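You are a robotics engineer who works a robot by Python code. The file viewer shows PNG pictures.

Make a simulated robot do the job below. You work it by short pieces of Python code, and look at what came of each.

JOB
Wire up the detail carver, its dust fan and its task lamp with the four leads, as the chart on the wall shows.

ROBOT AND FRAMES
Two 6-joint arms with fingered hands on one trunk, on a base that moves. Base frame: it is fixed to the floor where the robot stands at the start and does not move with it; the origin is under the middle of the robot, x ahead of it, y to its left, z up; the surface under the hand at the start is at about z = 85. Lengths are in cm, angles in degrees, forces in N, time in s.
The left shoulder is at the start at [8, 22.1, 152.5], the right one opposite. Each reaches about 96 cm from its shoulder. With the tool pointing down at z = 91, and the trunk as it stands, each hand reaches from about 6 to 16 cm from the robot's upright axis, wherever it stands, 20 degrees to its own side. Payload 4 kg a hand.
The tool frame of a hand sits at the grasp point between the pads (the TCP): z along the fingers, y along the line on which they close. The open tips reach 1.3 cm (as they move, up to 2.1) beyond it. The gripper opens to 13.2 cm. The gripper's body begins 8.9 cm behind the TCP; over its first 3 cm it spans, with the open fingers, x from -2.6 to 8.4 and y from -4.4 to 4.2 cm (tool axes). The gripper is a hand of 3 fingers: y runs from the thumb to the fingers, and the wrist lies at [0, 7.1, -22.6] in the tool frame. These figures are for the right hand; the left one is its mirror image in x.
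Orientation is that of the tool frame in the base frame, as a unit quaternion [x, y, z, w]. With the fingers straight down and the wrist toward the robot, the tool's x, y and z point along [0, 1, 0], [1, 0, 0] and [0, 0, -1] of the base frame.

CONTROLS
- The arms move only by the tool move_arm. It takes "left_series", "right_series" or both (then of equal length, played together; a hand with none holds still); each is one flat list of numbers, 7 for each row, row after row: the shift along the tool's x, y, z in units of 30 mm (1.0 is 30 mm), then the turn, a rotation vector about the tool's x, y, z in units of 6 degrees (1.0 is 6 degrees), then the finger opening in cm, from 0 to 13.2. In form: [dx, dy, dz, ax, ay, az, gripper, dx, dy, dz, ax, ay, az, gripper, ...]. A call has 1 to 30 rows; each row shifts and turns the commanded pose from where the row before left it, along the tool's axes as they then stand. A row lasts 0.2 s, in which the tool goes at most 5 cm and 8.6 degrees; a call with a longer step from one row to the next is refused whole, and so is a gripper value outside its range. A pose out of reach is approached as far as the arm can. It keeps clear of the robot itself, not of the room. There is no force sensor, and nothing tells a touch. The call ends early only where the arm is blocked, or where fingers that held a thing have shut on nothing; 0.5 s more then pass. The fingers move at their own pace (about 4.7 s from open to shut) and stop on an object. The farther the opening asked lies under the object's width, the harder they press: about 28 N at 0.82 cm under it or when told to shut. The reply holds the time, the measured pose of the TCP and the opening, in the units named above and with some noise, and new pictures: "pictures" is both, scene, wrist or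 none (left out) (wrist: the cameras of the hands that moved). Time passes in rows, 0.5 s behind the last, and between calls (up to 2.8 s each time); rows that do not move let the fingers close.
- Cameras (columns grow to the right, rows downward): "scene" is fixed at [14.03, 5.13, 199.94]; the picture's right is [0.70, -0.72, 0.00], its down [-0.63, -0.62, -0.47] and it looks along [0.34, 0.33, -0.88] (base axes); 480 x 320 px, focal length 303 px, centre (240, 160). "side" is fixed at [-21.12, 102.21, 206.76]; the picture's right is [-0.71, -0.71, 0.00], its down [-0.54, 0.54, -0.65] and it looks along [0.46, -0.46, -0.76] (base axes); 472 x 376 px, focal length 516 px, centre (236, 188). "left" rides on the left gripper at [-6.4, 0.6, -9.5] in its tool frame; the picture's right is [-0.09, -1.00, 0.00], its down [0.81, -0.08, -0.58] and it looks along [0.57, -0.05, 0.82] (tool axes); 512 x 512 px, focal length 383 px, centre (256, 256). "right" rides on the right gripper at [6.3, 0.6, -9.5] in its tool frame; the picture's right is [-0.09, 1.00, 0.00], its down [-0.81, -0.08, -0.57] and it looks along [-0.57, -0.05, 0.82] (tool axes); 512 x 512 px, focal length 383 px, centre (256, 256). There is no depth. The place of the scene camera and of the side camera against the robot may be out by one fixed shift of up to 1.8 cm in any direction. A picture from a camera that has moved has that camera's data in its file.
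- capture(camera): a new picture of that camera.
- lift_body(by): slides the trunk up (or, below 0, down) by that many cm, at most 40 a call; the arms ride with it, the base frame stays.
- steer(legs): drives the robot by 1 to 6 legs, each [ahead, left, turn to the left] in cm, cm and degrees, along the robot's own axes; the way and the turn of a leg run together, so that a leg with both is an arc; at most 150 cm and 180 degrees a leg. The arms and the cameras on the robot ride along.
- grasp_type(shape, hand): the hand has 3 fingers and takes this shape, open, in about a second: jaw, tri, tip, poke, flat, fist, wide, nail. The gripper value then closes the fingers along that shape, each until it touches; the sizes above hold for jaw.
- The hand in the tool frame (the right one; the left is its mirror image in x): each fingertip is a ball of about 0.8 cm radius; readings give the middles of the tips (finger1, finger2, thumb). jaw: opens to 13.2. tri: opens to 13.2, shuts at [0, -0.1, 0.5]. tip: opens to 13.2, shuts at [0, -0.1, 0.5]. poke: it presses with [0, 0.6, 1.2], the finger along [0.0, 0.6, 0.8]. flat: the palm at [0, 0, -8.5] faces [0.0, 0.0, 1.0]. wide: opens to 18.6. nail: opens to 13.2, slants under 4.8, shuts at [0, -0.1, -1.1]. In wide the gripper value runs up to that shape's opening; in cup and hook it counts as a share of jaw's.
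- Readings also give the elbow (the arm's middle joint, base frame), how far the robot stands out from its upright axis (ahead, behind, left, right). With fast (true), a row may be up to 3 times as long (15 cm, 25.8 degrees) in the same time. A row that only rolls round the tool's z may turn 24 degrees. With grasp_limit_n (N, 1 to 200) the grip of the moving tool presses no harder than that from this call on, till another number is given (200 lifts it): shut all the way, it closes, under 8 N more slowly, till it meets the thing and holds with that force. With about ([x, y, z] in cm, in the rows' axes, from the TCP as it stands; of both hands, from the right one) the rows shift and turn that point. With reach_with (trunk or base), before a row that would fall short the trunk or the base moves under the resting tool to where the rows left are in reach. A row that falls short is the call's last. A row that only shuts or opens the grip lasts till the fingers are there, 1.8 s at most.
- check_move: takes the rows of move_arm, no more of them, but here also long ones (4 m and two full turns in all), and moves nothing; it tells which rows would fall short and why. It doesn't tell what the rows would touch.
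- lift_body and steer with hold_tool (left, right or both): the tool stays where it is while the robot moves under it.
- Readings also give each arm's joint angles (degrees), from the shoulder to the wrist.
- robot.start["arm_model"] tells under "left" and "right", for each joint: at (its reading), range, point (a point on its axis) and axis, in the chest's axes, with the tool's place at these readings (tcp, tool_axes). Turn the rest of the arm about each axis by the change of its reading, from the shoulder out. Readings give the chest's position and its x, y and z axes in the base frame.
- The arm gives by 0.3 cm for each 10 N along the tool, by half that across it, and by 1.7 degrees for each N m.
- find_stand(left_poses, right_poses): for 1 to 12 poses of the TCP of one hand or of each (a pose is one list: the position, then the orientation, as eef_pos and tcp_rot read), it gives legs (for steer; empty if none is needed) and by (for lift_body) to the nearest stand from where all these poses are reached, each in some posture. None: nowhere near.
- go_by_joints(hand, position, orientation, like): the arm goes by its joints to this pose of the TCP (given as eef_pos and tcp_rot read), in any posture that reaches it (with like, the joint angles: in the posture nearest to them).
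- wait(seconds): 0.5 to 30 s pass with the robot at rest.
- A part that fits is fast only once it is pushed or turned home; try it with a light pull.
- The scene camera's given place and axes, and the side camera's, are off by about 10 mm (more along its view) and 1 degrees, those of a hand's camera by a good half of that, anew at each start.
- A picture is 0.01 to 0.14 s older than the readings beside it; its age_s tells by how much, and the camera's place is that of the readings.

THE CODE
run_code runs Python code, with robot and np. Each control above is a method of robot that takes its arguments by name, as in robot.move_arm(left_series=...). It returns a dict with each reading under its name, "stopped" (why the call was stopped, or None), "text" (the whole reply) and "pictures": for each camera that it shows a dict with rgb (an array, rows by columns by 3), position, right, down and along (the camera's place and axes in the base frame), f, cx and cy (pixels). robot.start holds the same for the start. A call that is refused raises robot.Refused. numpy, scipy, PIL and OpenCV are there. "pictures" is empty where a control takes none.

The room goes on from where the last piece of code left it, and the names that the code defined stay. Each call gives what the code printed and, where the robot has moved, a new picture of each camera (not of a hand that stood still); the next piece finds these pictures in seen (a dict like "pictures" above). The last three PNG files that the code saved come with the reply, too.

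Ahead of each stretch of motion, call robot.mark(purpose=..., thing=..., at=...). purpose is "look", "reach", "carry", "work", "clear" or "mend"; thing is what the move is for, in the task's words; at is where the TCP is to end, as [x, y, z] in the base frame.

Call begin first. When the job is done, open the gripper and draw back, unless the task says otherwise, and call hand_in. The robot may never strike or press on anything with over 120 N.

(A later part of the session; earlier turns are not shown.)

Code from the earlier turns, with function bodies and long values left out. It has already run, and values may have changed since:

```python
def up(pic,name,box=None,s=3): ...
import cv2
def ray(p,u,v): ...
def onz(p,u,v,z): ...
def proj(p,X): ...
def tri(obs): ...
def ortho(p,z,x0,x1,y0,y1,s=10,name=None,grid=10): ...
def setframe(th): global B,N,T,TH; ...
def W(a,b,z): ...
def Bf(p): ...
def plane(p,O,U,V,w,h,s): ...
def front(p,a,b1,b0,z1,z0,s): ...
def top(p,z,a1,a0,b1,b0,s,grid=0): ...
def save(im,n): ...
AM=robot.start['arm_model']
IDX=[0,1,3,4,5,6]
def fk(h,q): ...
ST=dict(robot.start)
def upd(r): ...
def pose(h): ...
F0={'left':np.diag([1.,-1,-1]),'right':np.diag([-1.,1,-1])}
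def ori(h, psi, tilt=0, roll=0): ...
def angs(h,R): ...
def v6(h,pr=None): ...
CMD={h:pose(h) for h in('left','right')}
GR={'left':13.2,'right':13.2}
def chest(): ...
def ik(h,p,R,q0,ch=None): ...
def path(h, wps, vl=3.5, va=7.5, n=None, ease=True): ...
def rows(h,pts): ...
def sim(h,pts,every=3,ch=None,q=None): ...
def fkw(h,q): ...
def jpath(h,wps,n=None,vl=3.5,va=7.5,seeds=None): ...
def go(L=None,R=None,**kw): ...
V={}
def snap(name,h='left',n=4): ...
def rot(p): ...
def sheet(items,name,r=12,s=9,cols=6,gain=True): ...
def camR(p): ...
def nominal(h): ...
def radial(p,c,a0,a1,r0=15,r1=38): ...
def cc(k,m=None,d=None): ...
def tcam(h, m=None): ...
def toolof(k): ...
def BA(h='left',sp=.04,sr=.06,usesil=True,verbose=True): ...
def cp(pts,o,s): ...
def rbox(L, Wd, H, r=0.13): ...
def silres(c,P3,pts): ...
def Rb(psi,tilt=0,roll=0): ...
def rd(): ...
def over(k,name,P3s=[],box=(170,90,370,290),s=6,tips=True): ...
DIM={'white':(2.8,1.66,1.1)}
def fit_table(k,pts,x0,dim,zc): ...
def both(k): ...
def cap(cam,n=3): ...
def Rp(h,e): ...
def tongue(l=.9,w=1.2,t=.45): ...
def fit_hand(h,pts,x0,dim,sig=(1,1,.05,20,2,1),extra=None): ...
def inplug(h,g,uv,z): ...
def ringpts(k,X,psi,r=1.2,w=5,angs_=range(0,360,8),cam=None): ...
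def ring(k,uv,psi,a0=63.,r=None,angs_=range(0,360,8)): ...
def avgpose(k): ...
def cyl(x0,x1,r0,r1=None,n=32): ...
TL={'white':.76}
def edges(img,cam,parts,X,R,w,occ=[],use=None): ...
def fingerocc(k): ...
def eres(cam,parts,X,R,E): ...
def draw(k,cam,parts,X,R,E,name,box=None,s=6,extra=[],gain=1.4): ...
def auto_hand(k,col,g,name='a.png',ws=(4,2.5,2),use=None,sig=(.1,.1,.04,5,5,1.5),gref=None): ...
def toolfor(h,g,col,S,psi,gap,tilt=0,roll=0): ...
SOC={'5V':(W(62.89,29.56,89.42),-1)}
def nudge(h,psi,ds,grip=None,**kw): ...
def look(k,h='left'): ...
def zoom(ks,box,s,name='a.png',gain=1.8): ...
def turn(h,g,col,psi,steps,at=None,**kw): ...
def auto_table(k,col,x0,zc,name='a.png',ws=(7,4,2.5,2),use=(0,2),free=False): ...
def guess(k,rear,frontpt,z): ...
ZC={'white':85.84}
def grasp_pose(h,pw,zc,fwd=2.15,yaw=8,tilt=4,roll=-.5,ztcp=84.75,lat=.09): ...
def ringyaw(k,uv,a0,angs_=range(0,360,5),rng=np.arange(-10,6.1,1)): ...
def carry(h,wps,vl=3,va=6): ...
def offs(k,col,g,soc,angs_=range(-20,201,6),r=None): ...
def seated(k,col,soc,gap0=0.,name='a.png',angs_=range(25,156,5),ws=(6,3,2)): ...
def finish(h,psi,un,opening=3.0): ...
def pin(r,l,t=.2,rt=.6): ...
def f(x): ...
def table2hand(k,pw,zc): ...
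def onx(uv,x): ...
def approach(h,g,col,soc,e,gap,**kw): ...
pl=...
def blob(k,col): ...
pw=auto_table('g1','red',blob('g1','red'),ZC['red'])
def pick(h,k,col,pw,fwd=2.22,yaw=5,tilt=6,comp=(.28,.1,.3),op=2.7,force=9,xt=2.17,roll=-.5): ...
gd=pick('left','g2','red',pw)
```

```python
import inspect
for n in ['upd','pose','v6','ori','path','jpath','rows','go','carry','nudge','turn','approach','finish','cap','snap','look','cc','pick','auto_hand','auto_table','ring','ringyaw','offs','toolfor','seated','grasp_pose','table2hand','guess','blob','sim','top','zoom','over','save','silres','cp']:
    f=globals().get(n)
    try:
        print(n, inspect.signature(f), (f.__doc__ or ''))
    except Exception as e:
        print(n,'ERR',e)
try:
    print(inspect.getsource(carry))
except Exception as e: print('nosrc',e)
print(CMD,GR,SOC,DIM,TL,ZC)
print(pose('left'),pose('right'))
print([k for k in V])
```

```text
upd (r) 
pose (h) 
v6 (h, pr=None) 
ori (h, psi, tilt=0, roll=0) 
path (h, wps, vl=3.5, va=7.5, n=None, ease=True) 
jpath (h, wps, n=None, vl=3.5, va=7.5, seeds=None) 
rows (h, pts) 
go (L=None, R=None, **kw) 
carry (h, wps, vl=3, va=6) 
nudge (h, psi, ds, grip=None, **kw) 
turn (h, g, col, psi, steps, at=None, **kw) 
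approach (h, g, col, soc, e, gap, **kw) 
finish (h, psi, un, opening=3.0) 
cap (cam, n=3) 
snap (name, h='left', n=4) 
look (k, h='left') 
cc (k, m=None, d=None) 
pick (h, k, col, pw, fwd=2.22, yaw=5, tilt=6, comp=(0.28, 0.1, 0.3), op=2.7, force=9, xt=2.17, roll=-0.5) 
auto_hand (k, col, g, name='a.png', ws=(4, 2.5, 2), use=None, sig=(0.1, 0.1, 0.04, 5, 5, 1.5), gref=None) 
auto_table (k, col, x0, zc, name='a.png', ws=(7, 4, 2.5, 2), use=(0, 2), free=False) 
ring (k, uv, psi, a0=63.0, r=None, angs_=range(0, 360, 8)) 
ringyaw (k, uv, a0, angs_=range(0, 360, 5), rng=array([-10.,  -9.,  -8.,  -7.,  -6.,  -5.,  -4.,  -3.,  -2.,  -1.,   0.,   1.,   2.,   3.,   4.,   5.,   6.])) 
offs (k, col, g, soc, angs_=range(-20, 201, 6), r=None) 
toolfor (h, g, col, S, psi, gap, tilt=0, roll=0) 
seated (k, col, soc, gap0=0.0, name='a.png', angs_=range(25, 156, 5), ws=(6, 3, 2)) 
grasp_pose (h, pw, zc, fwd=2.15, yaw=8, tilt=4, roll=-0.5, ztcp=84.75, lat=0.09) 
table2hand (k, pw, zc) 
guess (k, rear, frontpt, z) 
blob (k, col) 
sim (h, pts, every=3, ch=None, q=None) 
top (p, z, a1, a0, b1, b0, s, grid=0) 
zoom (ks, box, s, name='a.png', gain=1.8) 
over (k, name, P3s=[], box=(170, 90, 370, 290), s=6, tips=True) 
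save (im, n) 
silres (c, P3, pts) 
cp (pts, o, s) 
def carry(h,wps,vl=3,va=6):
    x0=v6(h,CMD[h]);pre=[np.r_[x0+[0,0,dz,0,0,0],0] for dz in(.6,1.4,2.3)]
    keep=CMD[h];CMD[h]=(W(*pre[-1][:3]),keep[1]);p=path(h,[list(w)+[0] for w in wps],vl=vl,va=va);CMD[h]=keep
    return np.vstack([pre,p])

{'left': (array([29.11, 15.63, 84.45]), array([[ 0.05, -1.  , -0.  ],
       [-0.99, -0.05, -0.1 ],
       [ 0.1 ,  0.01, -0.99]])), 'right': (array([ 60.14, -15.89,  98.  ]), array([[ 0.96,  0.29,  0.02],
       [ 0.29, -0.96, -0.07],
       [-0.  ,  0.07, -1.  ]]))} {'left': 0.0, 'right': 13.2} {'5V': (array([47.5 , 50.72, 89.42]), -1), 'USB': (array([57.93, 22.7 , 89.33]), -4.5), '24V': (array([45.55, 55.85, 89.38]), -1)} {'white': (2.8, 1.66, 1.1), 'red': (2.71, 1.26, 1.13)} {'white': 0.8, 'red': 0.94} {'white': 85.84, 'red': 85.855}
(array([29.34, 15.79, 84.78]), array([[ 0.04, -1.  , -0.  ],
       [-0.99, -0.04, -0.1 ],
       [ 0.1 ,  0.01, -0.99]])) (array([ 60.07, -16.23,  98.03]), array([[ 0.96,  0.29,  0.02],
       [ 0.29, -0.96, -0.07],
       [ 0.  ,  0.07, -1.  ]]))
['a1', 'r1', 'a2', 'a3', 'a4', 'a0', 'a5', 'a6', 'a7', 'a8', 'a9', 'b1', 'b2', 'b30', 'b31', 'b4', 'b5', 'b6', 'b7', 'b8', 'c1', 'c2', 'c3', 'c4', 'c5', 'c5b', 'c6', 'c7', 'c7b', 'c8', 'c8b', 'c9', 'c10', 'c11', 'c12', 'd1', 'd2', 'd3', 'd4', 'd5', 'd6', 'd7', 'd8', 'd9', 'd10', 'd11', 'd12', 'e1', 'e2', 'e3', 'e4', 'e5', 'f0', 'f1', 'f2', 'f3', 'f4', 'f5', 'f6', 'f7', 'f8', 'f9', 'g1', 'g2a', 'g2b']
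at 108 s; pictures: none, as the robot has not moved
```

```python
print(F0, IDX, AM['left']['range'],AM['right']['range'])
print({k:v for k,v in ST.items() if k not in('text','pictures')})
sc=cap('scene');sd=cap('side');up(sc,'a.png',s=3);up(sd,'b.png',s=3);up(V['g2b'],'c.png',s=2)
```

```text
{'left': array([[ 1.,  0.,  0.],
       [ 0., -1.,  0.],
       [ 0.,  0., -1.]]), 'right': array([[-1.,  0.,  0.],
       [ 0.,  1.,  0.],
       [ 0.,  0., -1.]])} [0, 1, 3, 4, 5, 6] [[-107.0, 107.0], [-66.0, 124.0], [0.0, 0.0], [2.0, 147.0], [-164.0, 164.0], [-115.0, 115.0], [-172.0, 172.0]] [[-107.0, 107.0], [-66.0, 124.0], [0.0, 0.0], [2.0, 147.0], [-164.0, 164.0], [-115.0, 115.0], [-172.0, 172.0]]
{'stopped': None, 'clock': 108.1, 'left_eef_pos': [29.34, 15.79, 84.78], 'left_tcp_rot': [0.721, -0.691, 0.035, 0.038], 'left_grip_width': 0.88, 'left_shape': 'nail', 'left_fingertips': [[-1.17, 1.09, -1.09], [1.26, 1.19, -1.12], [0.03, -1.3, -1.27]], 'left_joint angles': [-17.0, -33.5, 0.0, 109.6, -13.3, -37.5, -150.6], 'left_elbow': [-8.78, 27.25, 119.2], 'right_eef_pos': [60.07, -16.23, 98.03], 'right_tcp_rot': [0.989, 0.146, 0.007, 0.034], 'right_grip_width': 13.2, 'right_shape': 'jaw', 'right_fingertips': [[1.2, 7.38, 0.47], [-1.19, 7.4, 0.52], [-0.02, -7.52, 0.38]], 'right_joint angles': [-0.6, 24.5, 0.0, 73.6, 36.1, -105.8, 81.5], 'right_elbow': [27.04, -22.13, 120.03], 'trunk travel left (down, up)': [-77.8, 6.2], 'robot x, y, heading': [0.01, -0.14, 0.1], 'stands out': [68.8, 29.0, 33.6, 29.3], 'chest position': [0.22, 0.09, 152.57], 'chest axes': [[1.0, 0.0, -0.0016], [0.0, 1.0, 0.0001], [0.0016, -0.0001, 1.0]], 'arm_model': {'left': {'at': [40.99, 37.01, 0.0, 78.07, -30.43, -115.51, -47.11], 'range': [[-107.0, 107.0], [-66.0, 124.0], [0.0, 0.0], [2.0, 147.0], [-164.0,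 164.0], [-115.0, 115.0], [-172.0, 172.0]], 'point': [[7.47, 21.79, 10.44], [7.5, 21.81, 0.08], [12.64, 26.27, -8.88], [26.91, 38.65, -27.49], [35.61, 46.21, -26.24], [51.47, 60.01, -16.31], [49.07, 62.16, -22.53]], 'axis': [[-0.0033, -0.0018, 1.0], [0.656, -0.7548, 0.0008], [0.0, 0.0, 0.0], [0.656, -0.7548, 0.0008], [-0.6822, -0.5934, -0.4272], [0.7292, -0.5091, -0.4573], [0.3424, -0.3071, 0.888]], 'slides': [False, False, False, False, False, False, False], 'tcp': [52.52, 68.3, -38.43], 'tool_axes': [[-0.0621, 0.9356, 0.3476], [0.9382, -0.064, 0.34], [0.3404, 0.3472, -0.8738]]}, 'right': {'at': [-21.39, 50.7, 0.0, 28.11, 15.1, -115.89, 23.43], 'range': [[-107.0, 107.0], [-66.0, 124.0], [0.0, 0.0], [2.0, 147.0], [-164.0, 164.0], [-115.0, 115.0], [-172.0, 172.0]], 'point': [[7.47, -22.37, 10.36], [7.5, -22.36, 0.0], [15.63, -19.17, -7.09], [36.82, -10.86, -20.7], [46.15, -7.2, -26.51], [67.41, 1.13, -30.94], [62.94, 1.15, -36.32]], 'axis': [[0.0033, 0.0018, -1.0], [0.3648, -0.9311, -0.0005], [0.0, 0.0, 0.0], [0.3648, -0.9311, -0.0005], [0.914, 0.3582, -0.1904], [0.3059, -0.9169, -0.2562], [-0.6388, 0.0018, -0.7694]], 'slides': [False, False, False, False, False, False, False], 'tcp': [60.46, 1.19, -53.53], 'tool_axes': [[-0.0001, 1.0, 0.0024], [1.0, 0.0, 0.0052], [0.0052, 0.0024, -1.0]]}}, "left joints allow a turn about the tool's z of": [10.0, -120.0], "right joints allow a turn about the tool's z of": [90.0, -20.0], 'stopped in row 5 (left hand)': 'the held thing left the tool; the commanded pose is now the measured one'}
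at 108 s; pictures: a.png, b.png, c.png
```

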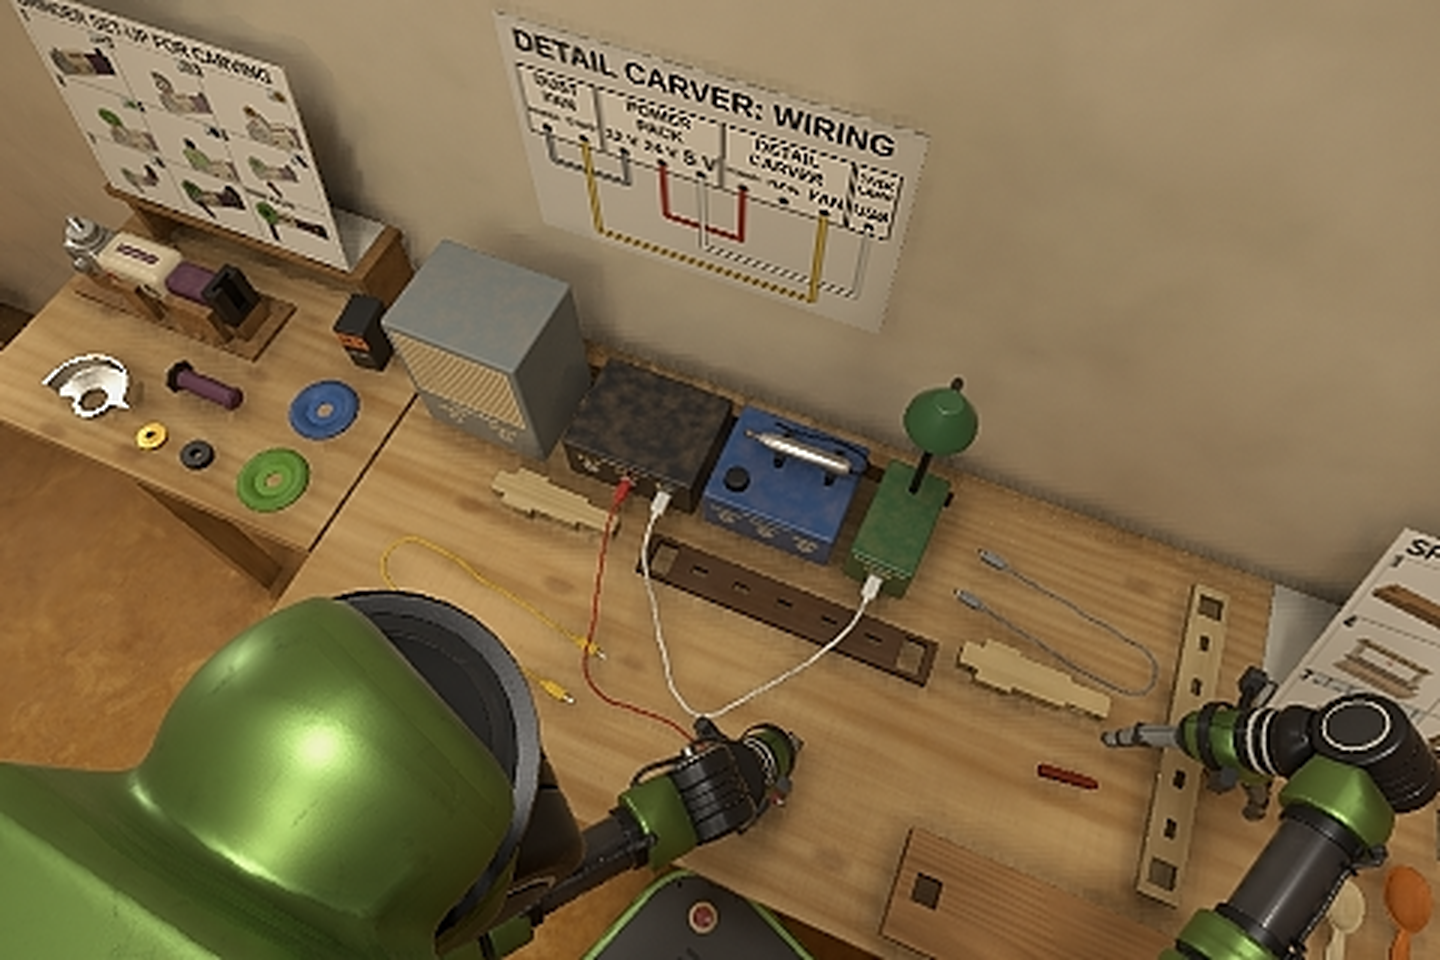

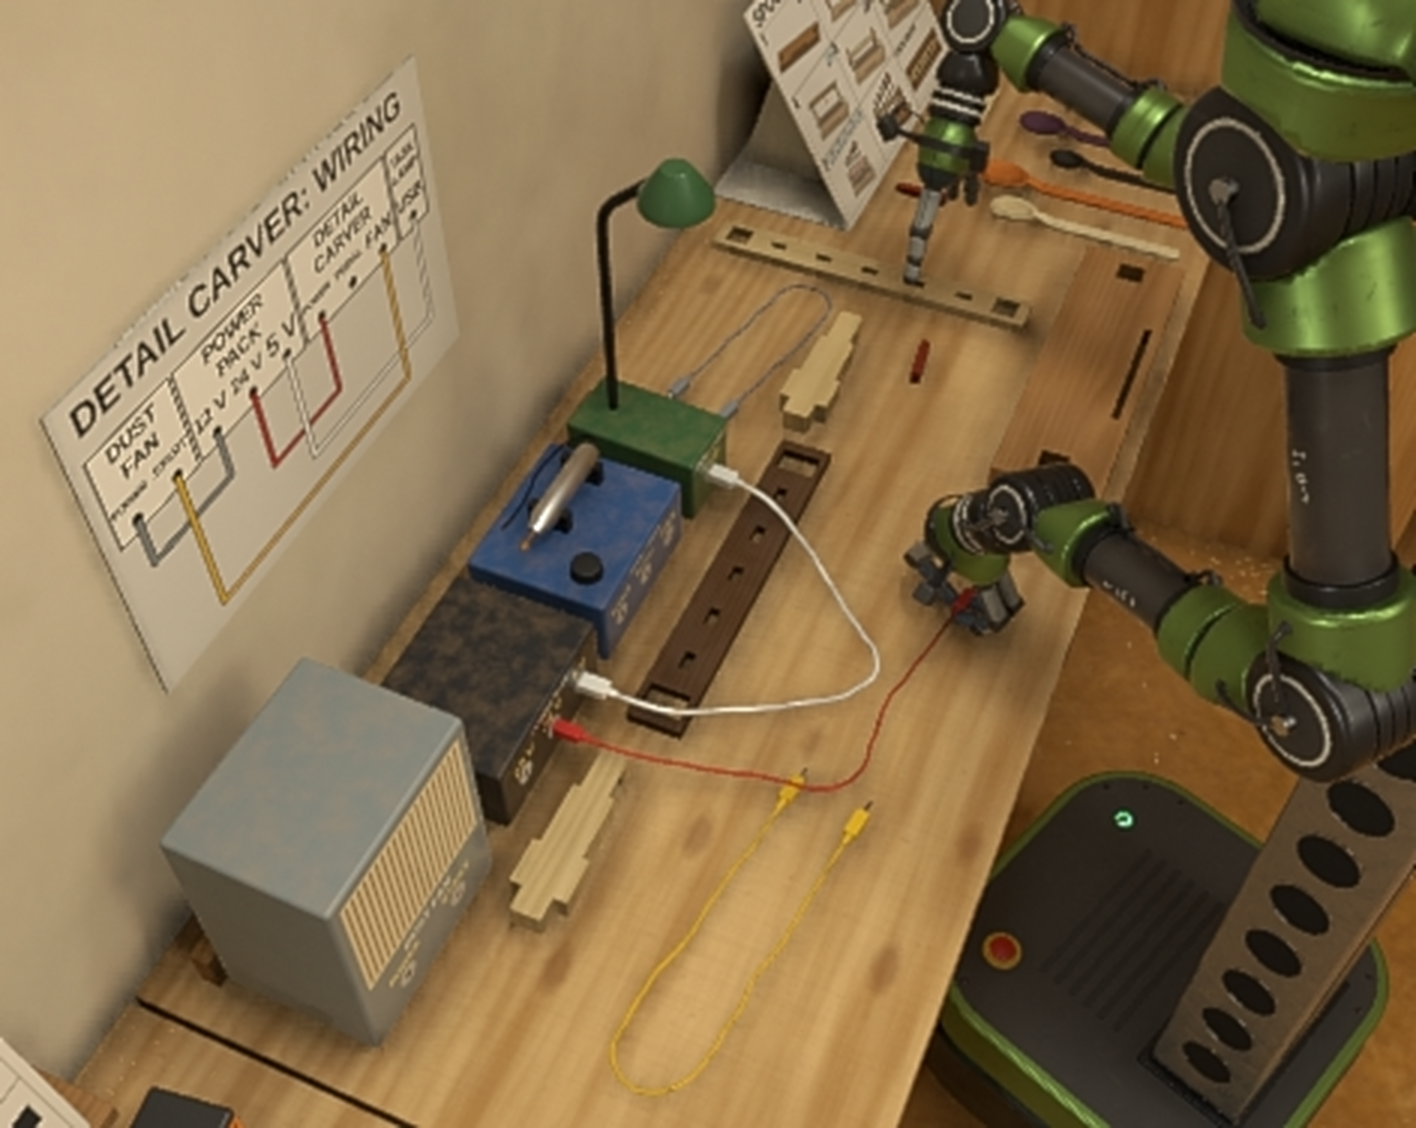

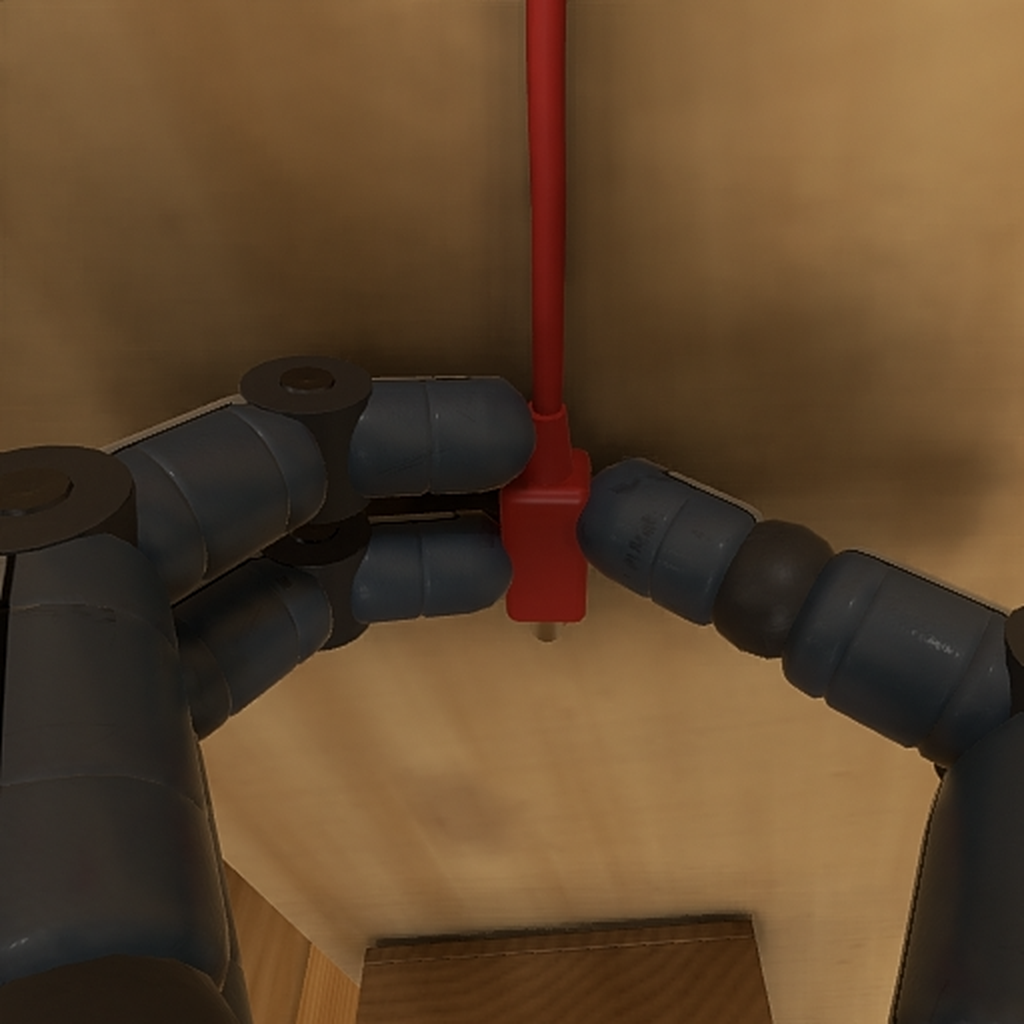

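```python
SOC['POWER']=(W(62.8,20.3,89.38),-0.7)
print(gd)
x=toolfor('left',gd*[1,1,1,1,1,0],'red',SOC['POWER'][0]+[0,0,.4],-.7,1.8);print(x)
x1=x+[-2.2,-2,1.8,-4,0,0]
pts=carry('left',[[41,-1,93,-84,6,0],[50,5,94,-42,6,0],x1,x],vl=3,va=6);print(len(pts))
sim('left',pts)
print(robot.check_move(left_series=rows('left',pts)[0])['text'][:600])
```

```text
[ 2.06 -0.32 -0.87  6.68 -5.24  3.7 ]
[58.06 20.28 88.73 -7.41  5.2   0.61]
23
0 [  32.8    3.8   85.1 -109.     6.    -0.5] q [ -17.  -33.  110.  -13.  -38. -151.] e0.00 elb [  2.  28. 119.] wr [ 27.   8. 108.]
3 [  33.7    3.    87.6 -106.5    6.    -0.4] q [ -18.  -33.  114.  -15.  -43. -147.] e0.00 elb [  2.  28. 119.] wr [ 28.   7. 110.]
6 [ 39.1  -0.6  92.2 -90.6   6.   -0.1] q [ -21.  -23.  116.  -25.  -61. -129.] e0.00 elb [  7.  25. 117.] wr [ 32.   2. 115.]
9 [ 43.7  -0.4  93.5 -73.    6.    0. ] q [ -19.  -16.  113.  -32.  -71. -117.] e0.00 elb [ 10.  22. 116.] wr [ 36.  -0. 116.]
12 [ 47.4   2.2  93.9 -55.4   6.    0. ] q [ -13.  -12.  110.  -36.  -79. -107.] e0.00 elb [ 12.  20. 115.] wr [ 40.   0. 116.]
15 [ 50.8   6.2  93.9 -37.8   6.    0. ] q [ -6.  -8. 106. -38. -86. -99.] e0.00 elb [ 14.  18. 115.] wr [ 45.   2. 116.]
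18 [ 53.6  13.7  92.3 -20.6   5.4   0.4] q [  5.  -5. 100. -40. -88. -93.] e0.00 elb [ 16.  17. 115.] wr [ 49.   8. 115.]
21 [57.4 19.8 89.3 -8.4  5.2  0.6] q [ 15.   2.  88. -41. -85. -88.] e0.00 elb [ 20.  17. 115.] wr [ 54.  13. 112.]
22 [58.1 20.3 88.7 -7.4  5.2  0.6] q [ 16.   3.  86. -41. -85. -87.] e0.00 elb [ 21.  17. 115.] wr [ 55.  13. 111.]
every row is in reach
left fingertips at the last pose, as now bent (base frame): [[45.5, 39.1, 89.8], [47.8, 39.7, 90.0], [46.0, 41.7, 90.2]]
at 108 s; pictures: scene, side
```

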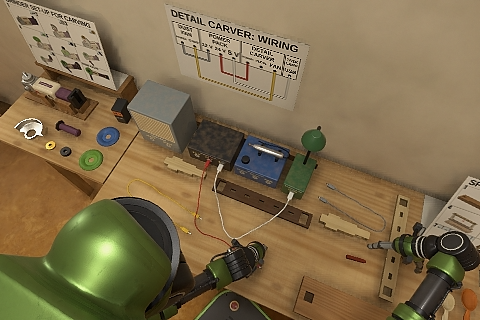

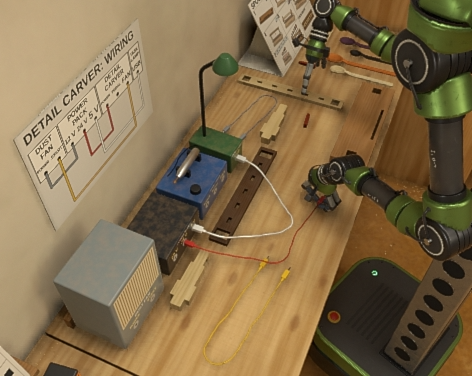

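```python
robot.mark(purpose='carry',thing='red lead, to the detail carver POWER socket',at=[float(v) for v in W(*x[:3])])
go(L=pts);look('g3')
g=auto_hand('g3','red',gd,ws=(6,3,2),sig=(.2,.2,.06,6,6,3))
up(V['g3'],'b.png',s=2)
print(proj(cc('g3'),SOC['POWER'][0]))
```

```text
left cmd [58.06 20.28 88.73 -7.41  5.2   0.61] meas [58.19 20.35 88.87 -7.58  5.16  0.63] grip 0.81 q [ 15.7   2.3  87.7 -40.7 -84.9 -87.8] 
  tips [[-1.17, 1.09, -1.09], [1.27, 1.2, -1.16], [0.03, -1.3, -1.27]]
g3 avg [58.26 20.4  88.9  -7.53  5.18  0.68] minus cmd [ 0.19  0.12  0.17 -0.12 -0.02  0.07]
inhand [ 2.03 -0.33 -0.93  7.21 -3.68  4.18] tip [ 2.96 -0.44 -0.87] n 100 med 0.2
[269.46 333.48]
at 113 s; pictures: scene, left, side, a.png, b.png
```

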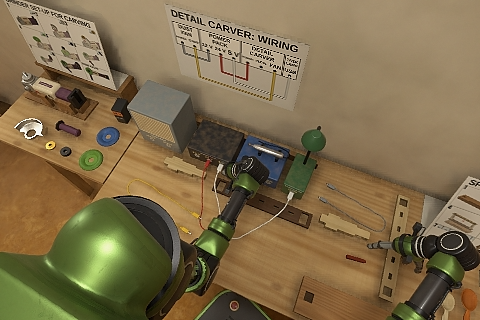

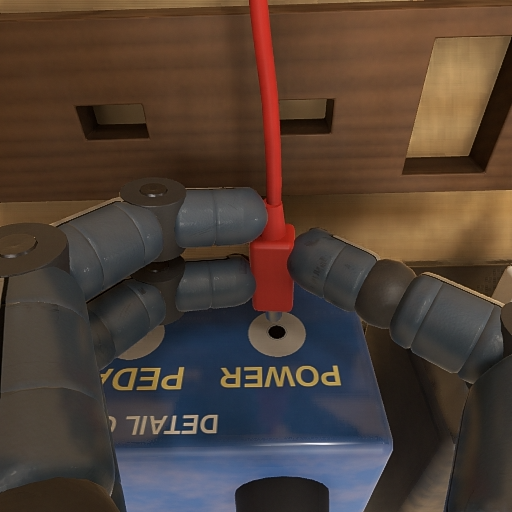

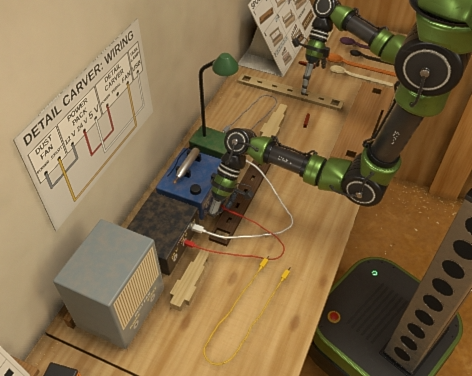

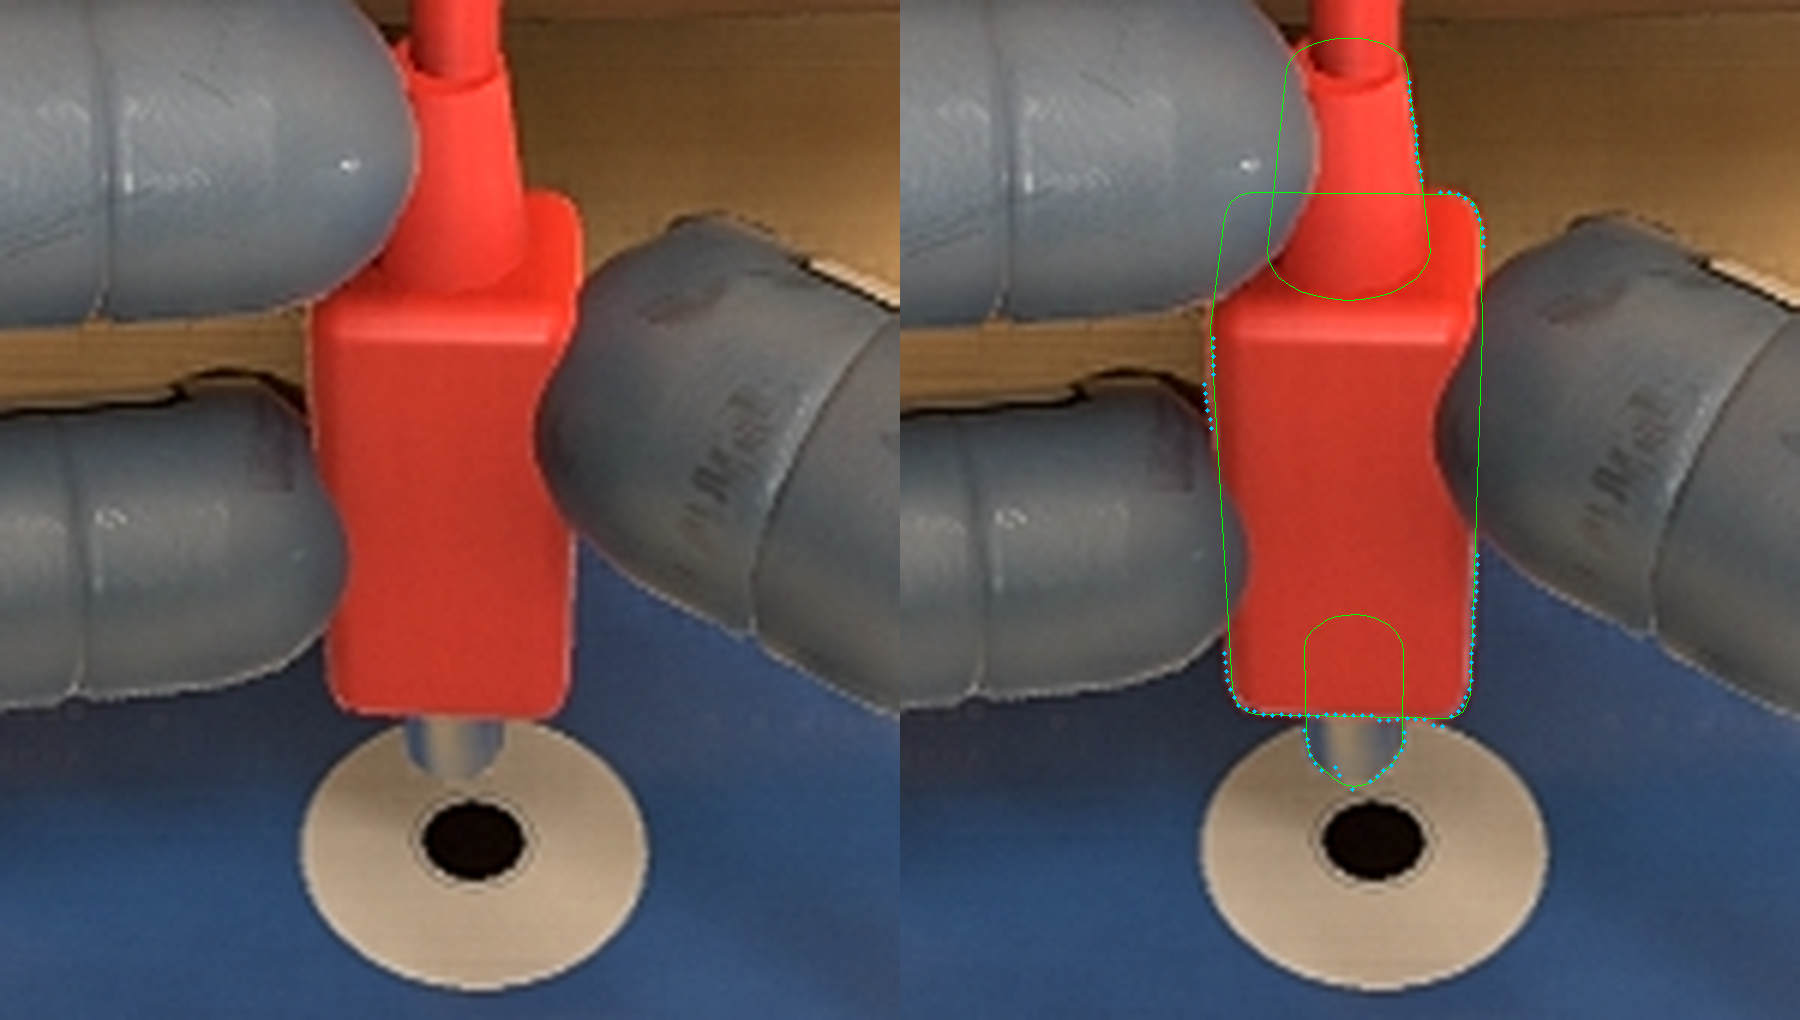

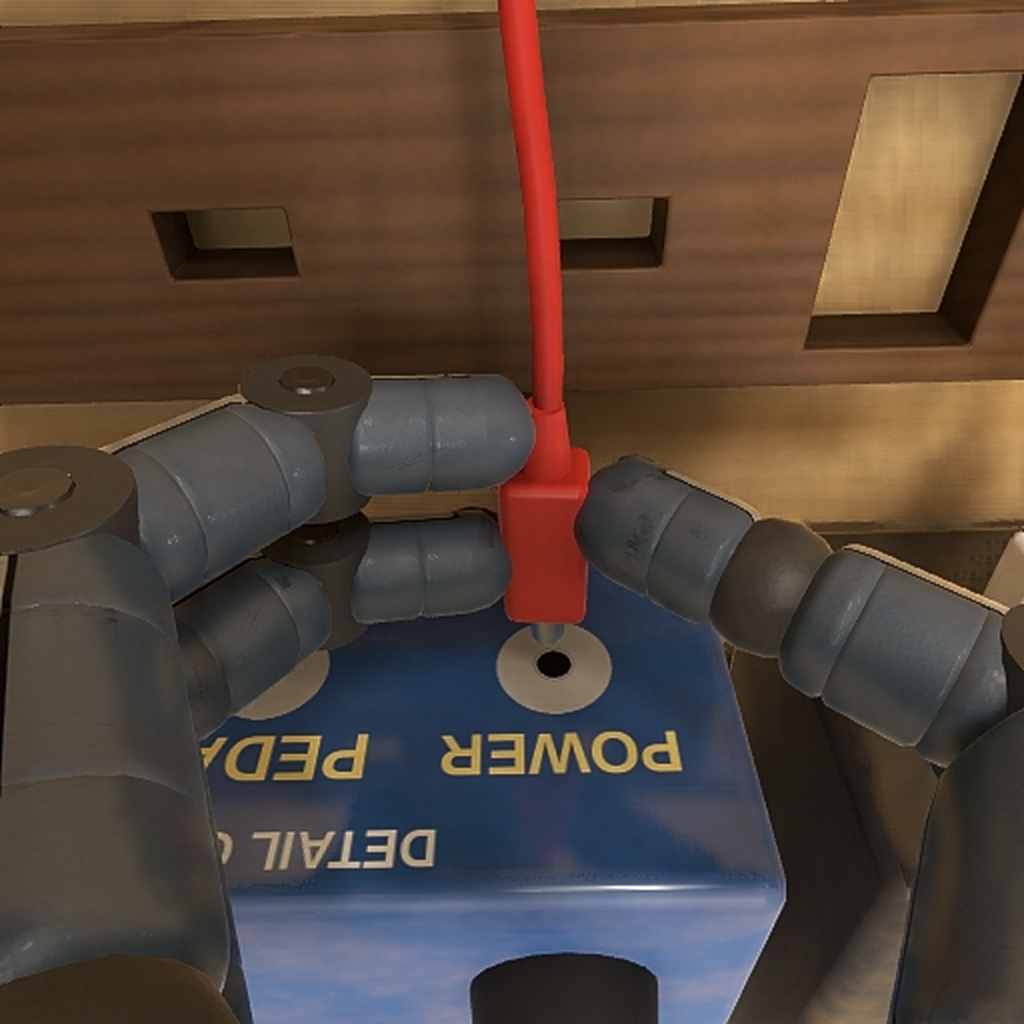

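```python
X,psi=ringyaw('g3',(276.5,332),62.8,range(-50,225,5))
SOC['POWER']=(W(62.8,Bf(X)[1],89.38),-0.7)
e=offs('g3','red',g,'POWER',range(-50,225,5));print(e)
# top edge of the carver for yaw
for z in (93.3,):
    A_=Bf(onz(cc('g3'),125,449,z));B_=Bf(onz(cc('g3'),380,443,z));print(A_,B_,np.degrees(np.arctan2(-(B_-A_)[0],(B_-A_)[1])))
```

```text
g3 yaw -1.0 [62.84 20.59 89.31] [15.86 16.12 15.56 14.46 16.75 14.38 12.75 10.06  6.73  3.4   5.43  9.77 13.97 18.64 17.23 15.97 11.36]
ring [62.84 20.59 89.31] 0.004 55 tip-socket by size [-1.68 -0.16  0.73] by map [-1.62 -0.15  0.68] ang [0.41 1.55 4.2 ] chest [0.0026, 0.0004, 1.0]
[-1.66 -0.15  0.71  0.41  1.55  4.2 ]
[63.44 15.49 93.3 ] [63.5  23.68 93.3 ] -0.4589136232857806
at 113 s; pictures: none, as the robot has not moved
```

```python
e[5]=0;e[2]-=.07;e[4]=1.2
approach('left',g,'red','POWER',e,.22,grasp_limit_n=13);look('g4')
g=auto_hand('g4','red',g);e=offs('g4','red',g,'POWER');print(e)
```

```text
left cmd [59.48 20.44 88.14 -7.81  4.01  0.47] meas [59.74 20.59 88.3  -7.7   3.88  0.56] grip 0.72 q [ 16.3   5.6  82.9 -40.7 -84.3 -88. ] 
  tips [[-1.17, 1.09, -1.09], [1.26, 1.19, -1.0], [-0.03, -1.23, -1.29]]
g4 avg [59.71 20.66 88.27 -7.62  3.92  0.63] minus cmd [ 0.23  0.22  0.13  0.19 -0.1   0.16]
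inhand [ 2.01 -0.31 -0.92  7.32 -4.77  5.01] tip [ 2.94 -0.43 -0.84] n 97 med 0.22
ring [62.8  20.6  89.34] 0.003 37 tip-socket by size [-0.19  0.09 -0.03] by map [-0.17  0.09 -0.04] ang [ 0.42 -0.81  5.13] chest [0.0025, 0.0004, 1.0]
[-0.18  0.09 -0.03  0.42 -0.81  5.13]
at 115 s; pictures: scene, left, side, a.png
```

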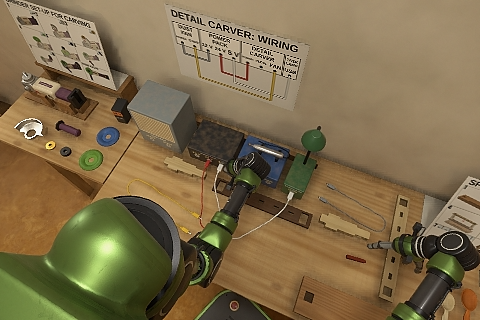

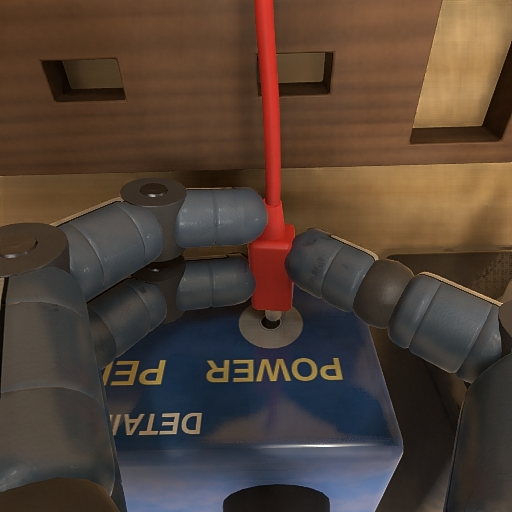

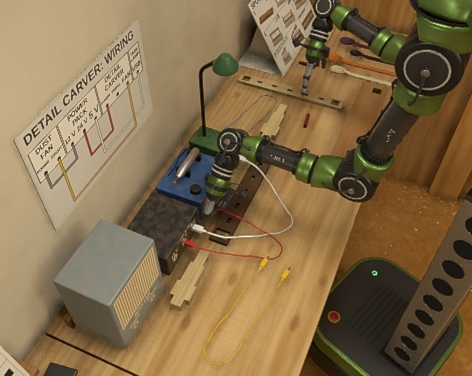

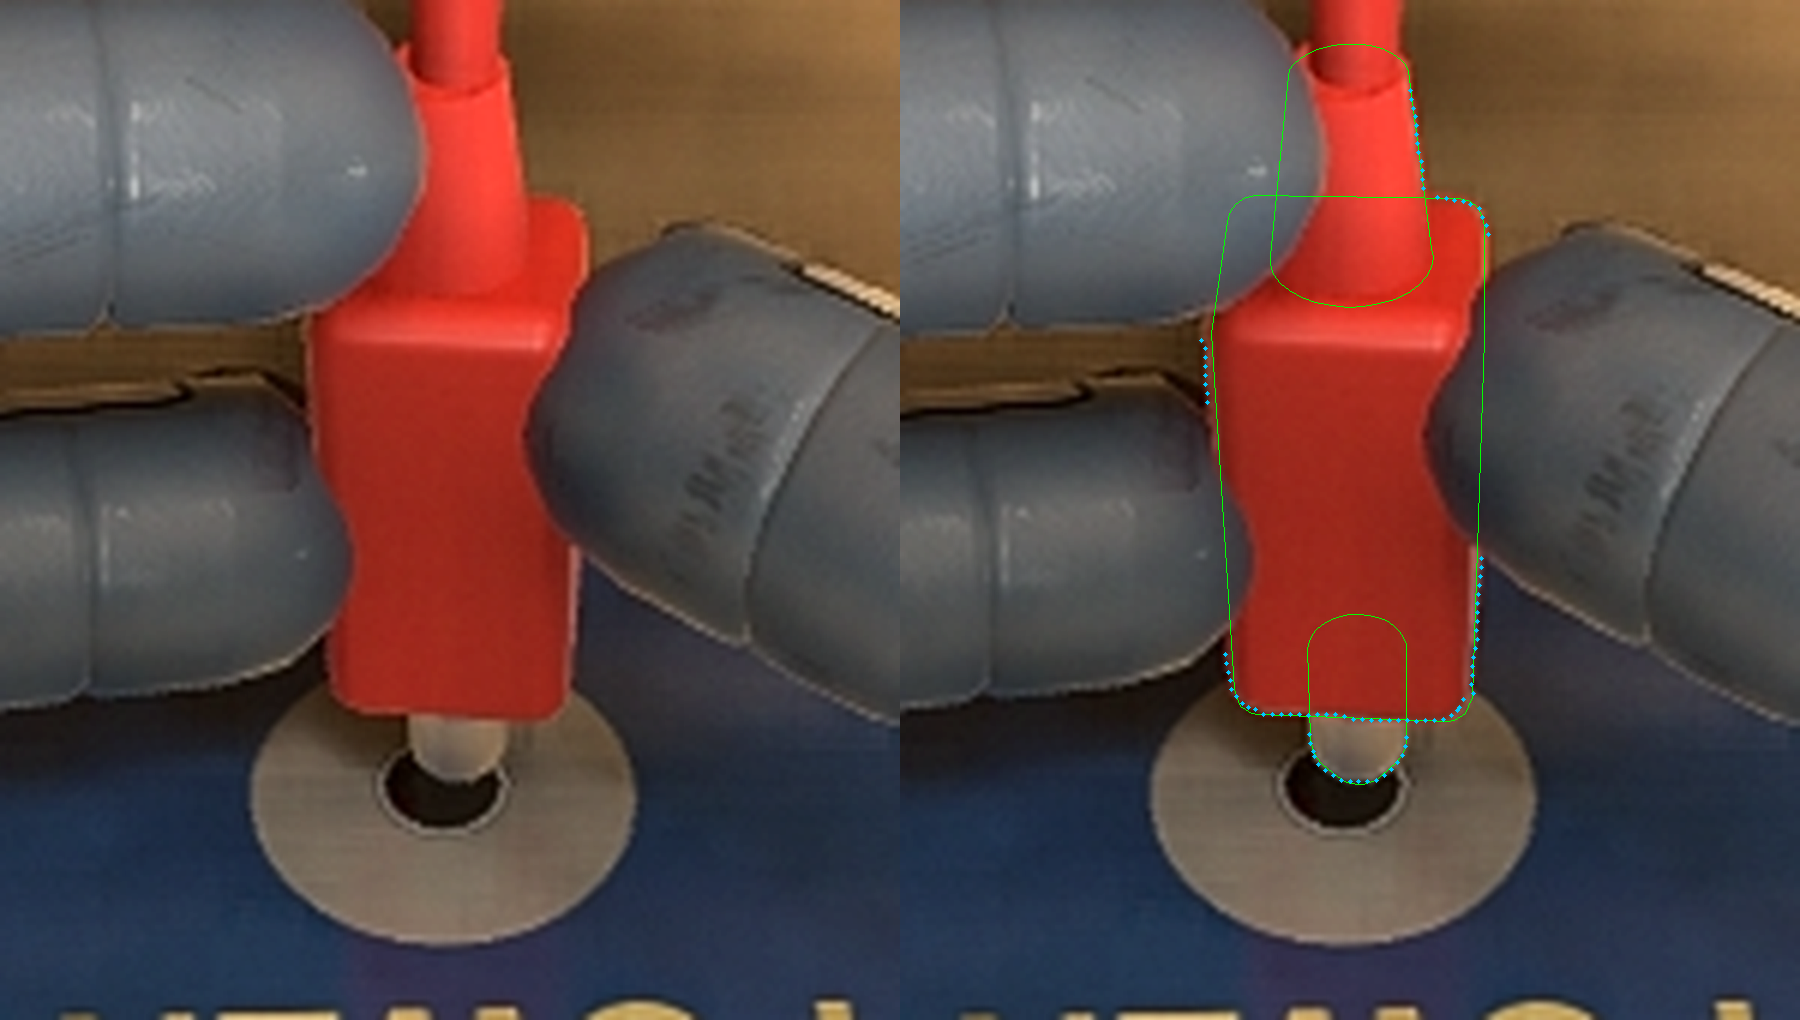

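```python
robot.mark(purpose='work',thing='red plug into the detail carver POWER socket',at=[float(v) for v in CMD['left'][0]+Rb(-.7)[:,0]*1.2])
nudge('left',-.7,[(.03,-.1,.07),(.2,-.11,.07),(.45,-.12,.07),(.75,-.14,.07)]);look('g5')
g=auto_hand('g5','red',g,use=(0,2));e=offs('g5','red',g,'POWER',range(10,171,6));print(e)
```

```text
left cmd [60.23 20.29 88.21 -7.81  4.01  0.47] meas [60.04 20.47 88.34 -7.58  3.77  0.57] grip 0.72 q [ 16.    6.4  81.9 -40.7 -84.6 -87.8] 
  tips [[-1.17, 1.09, -1.09], [1.16, 1.07, -0.99], [-0.03, -1.23, -1.29]]
g5 avg [60.1  20.45 88.32 -7.56  3.81  0.58] minus cmd [-0.13  0.17  0.11  0.25 -0.2   0.11]
inhand [ 1.98 -0.34 -0.97  8.13 -2.74  6.62] tip [ 2.91 -0.47 -0.93] n 73 med 0.24
ring [62.83 20.59 89.38] 0.002 27 tip-socket by size [ 0.15 -0.05  0.07] by map [ 0.17 -0.05  0.06] ang [1.29 1.12 6.66] chest [0.0019, 0.0002, 1.0]
[ 0.16 -0.05  0.07  1.29  1.12  6.66]
at 116 s; pictures: scene, left, side, a.png
```

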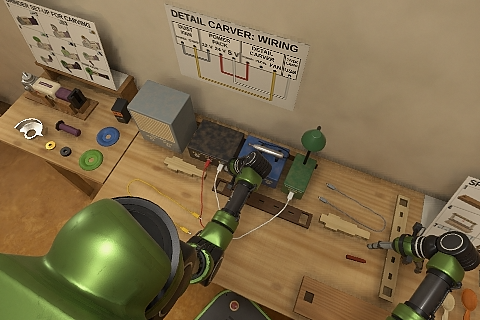

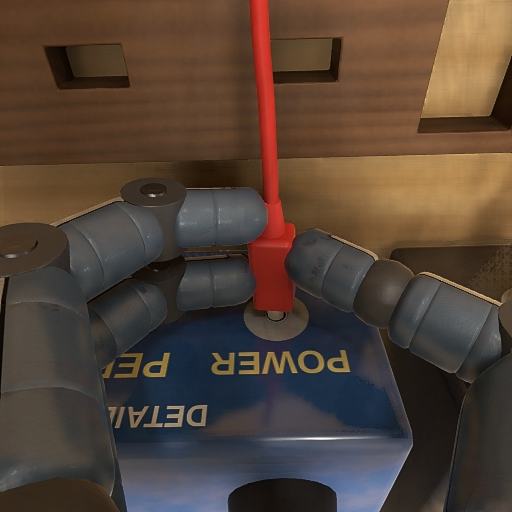

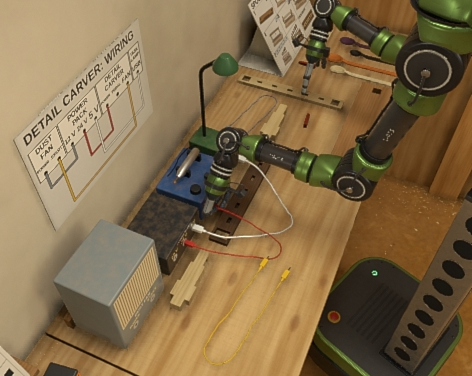

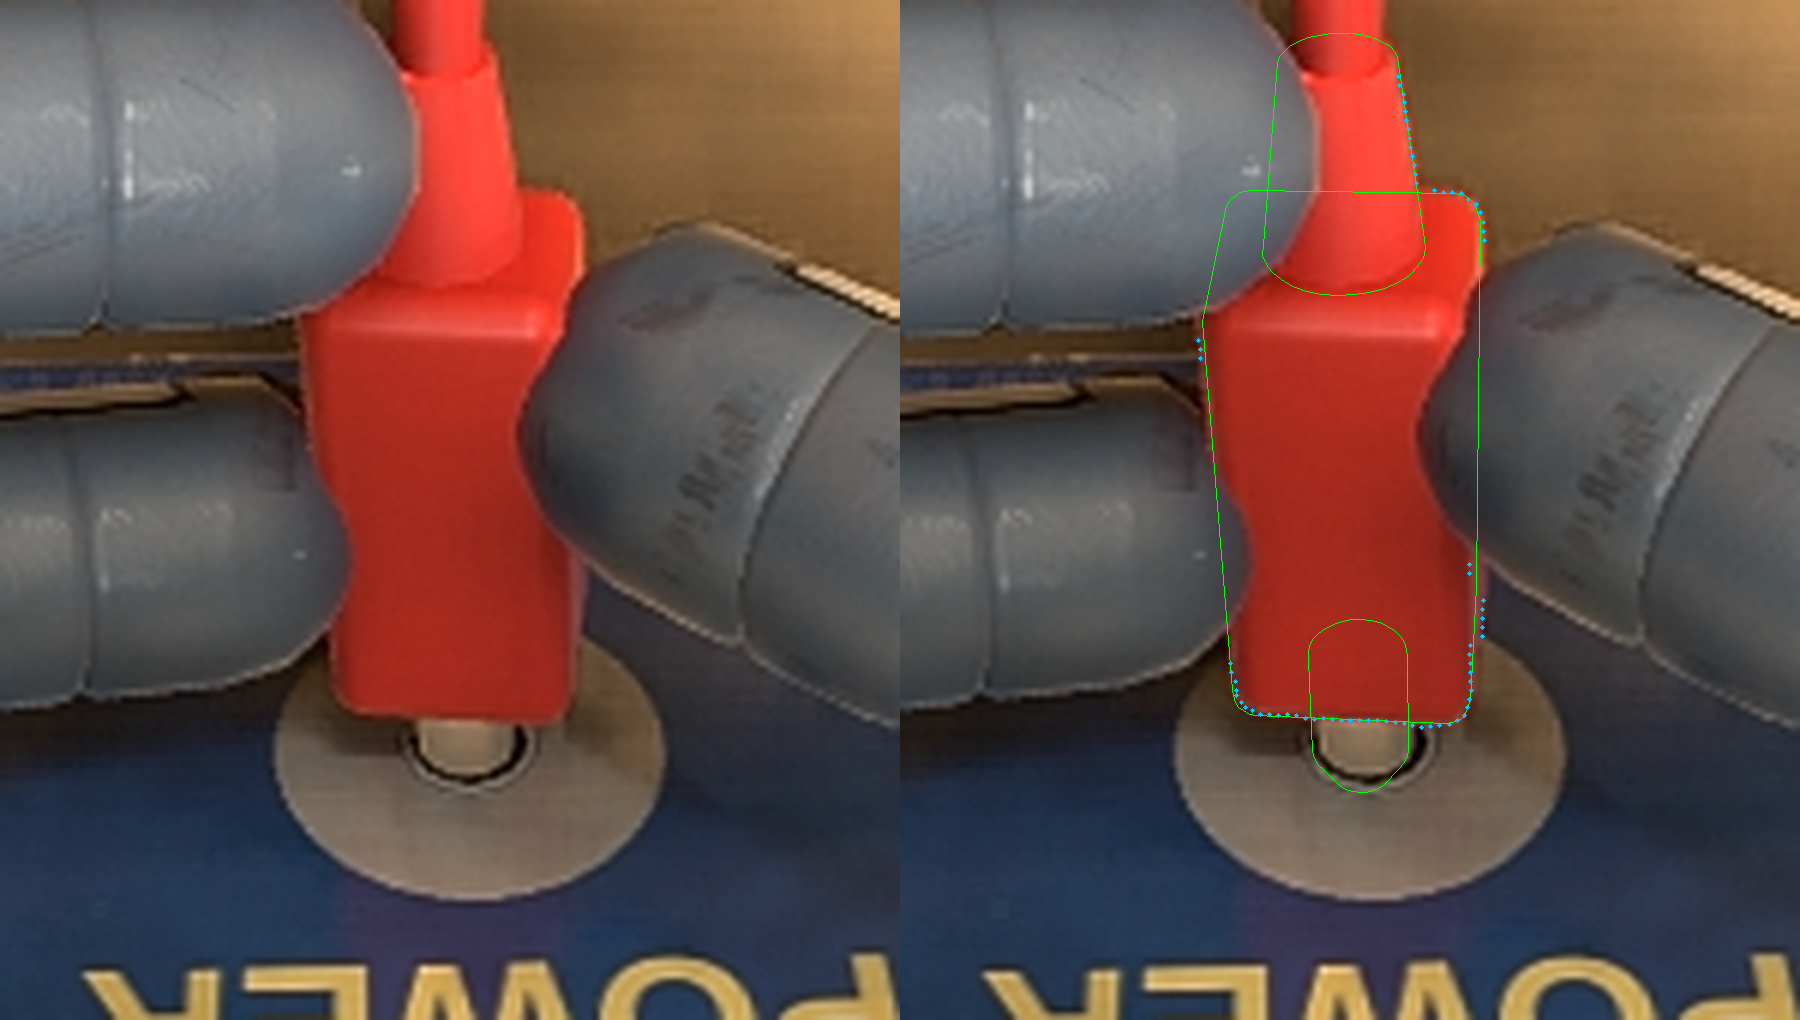

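```python
nudge('left',-.7,[(.35,0,0),(.7,-.02,.01),(1.05,-.04,.02),(1.35,-.05,.02)]);look('g6')
g=auto_hand('g6','red',g,use=(0,2));e=offs('g6','red',g,'POWER',range(20,161,5));print(e,e[0]+e[2])
```

```text
left cmd [61.58 20.22 88.23 -7.81  4.01  0.47] meas [60.89 20.39 88.28 -7.36  3.55  0.71] grip 0.74 q [ 16.1   8.1  79.7 -40.8 -84.4 -87.6] 
  tips [[-1.17, 1.09, -1.09], [1.16, 1.07, -0.99], [-0.03, -1.23, -1.29]]
g6 avg [60.88 20.35 88.26 -7.4   3.54  0.73] minus cmd [-0.69  0.13  0.02  0.41 -0.47  0.26]
inhand [ 1.87 -0.38 -0.95  9.02 -3.66  8.38] tip [ 2.8  -0.53 -0.89] n 70 med 0.28
ring [62.78 20.51 89.32] 0.002 26 tip-socket by size [0.89 0.02 0.  ] by map [ 0.9   0.02 -0.01] ang [ 2.34 -0.04  8.55] chest [0.0002, -0.0003, 1.0]
[ 0.89  0.02 -0.    2.34 -0.04  8.55] 0.88993084046306
at 117 s; pictures: scene, left, side, a.png
```

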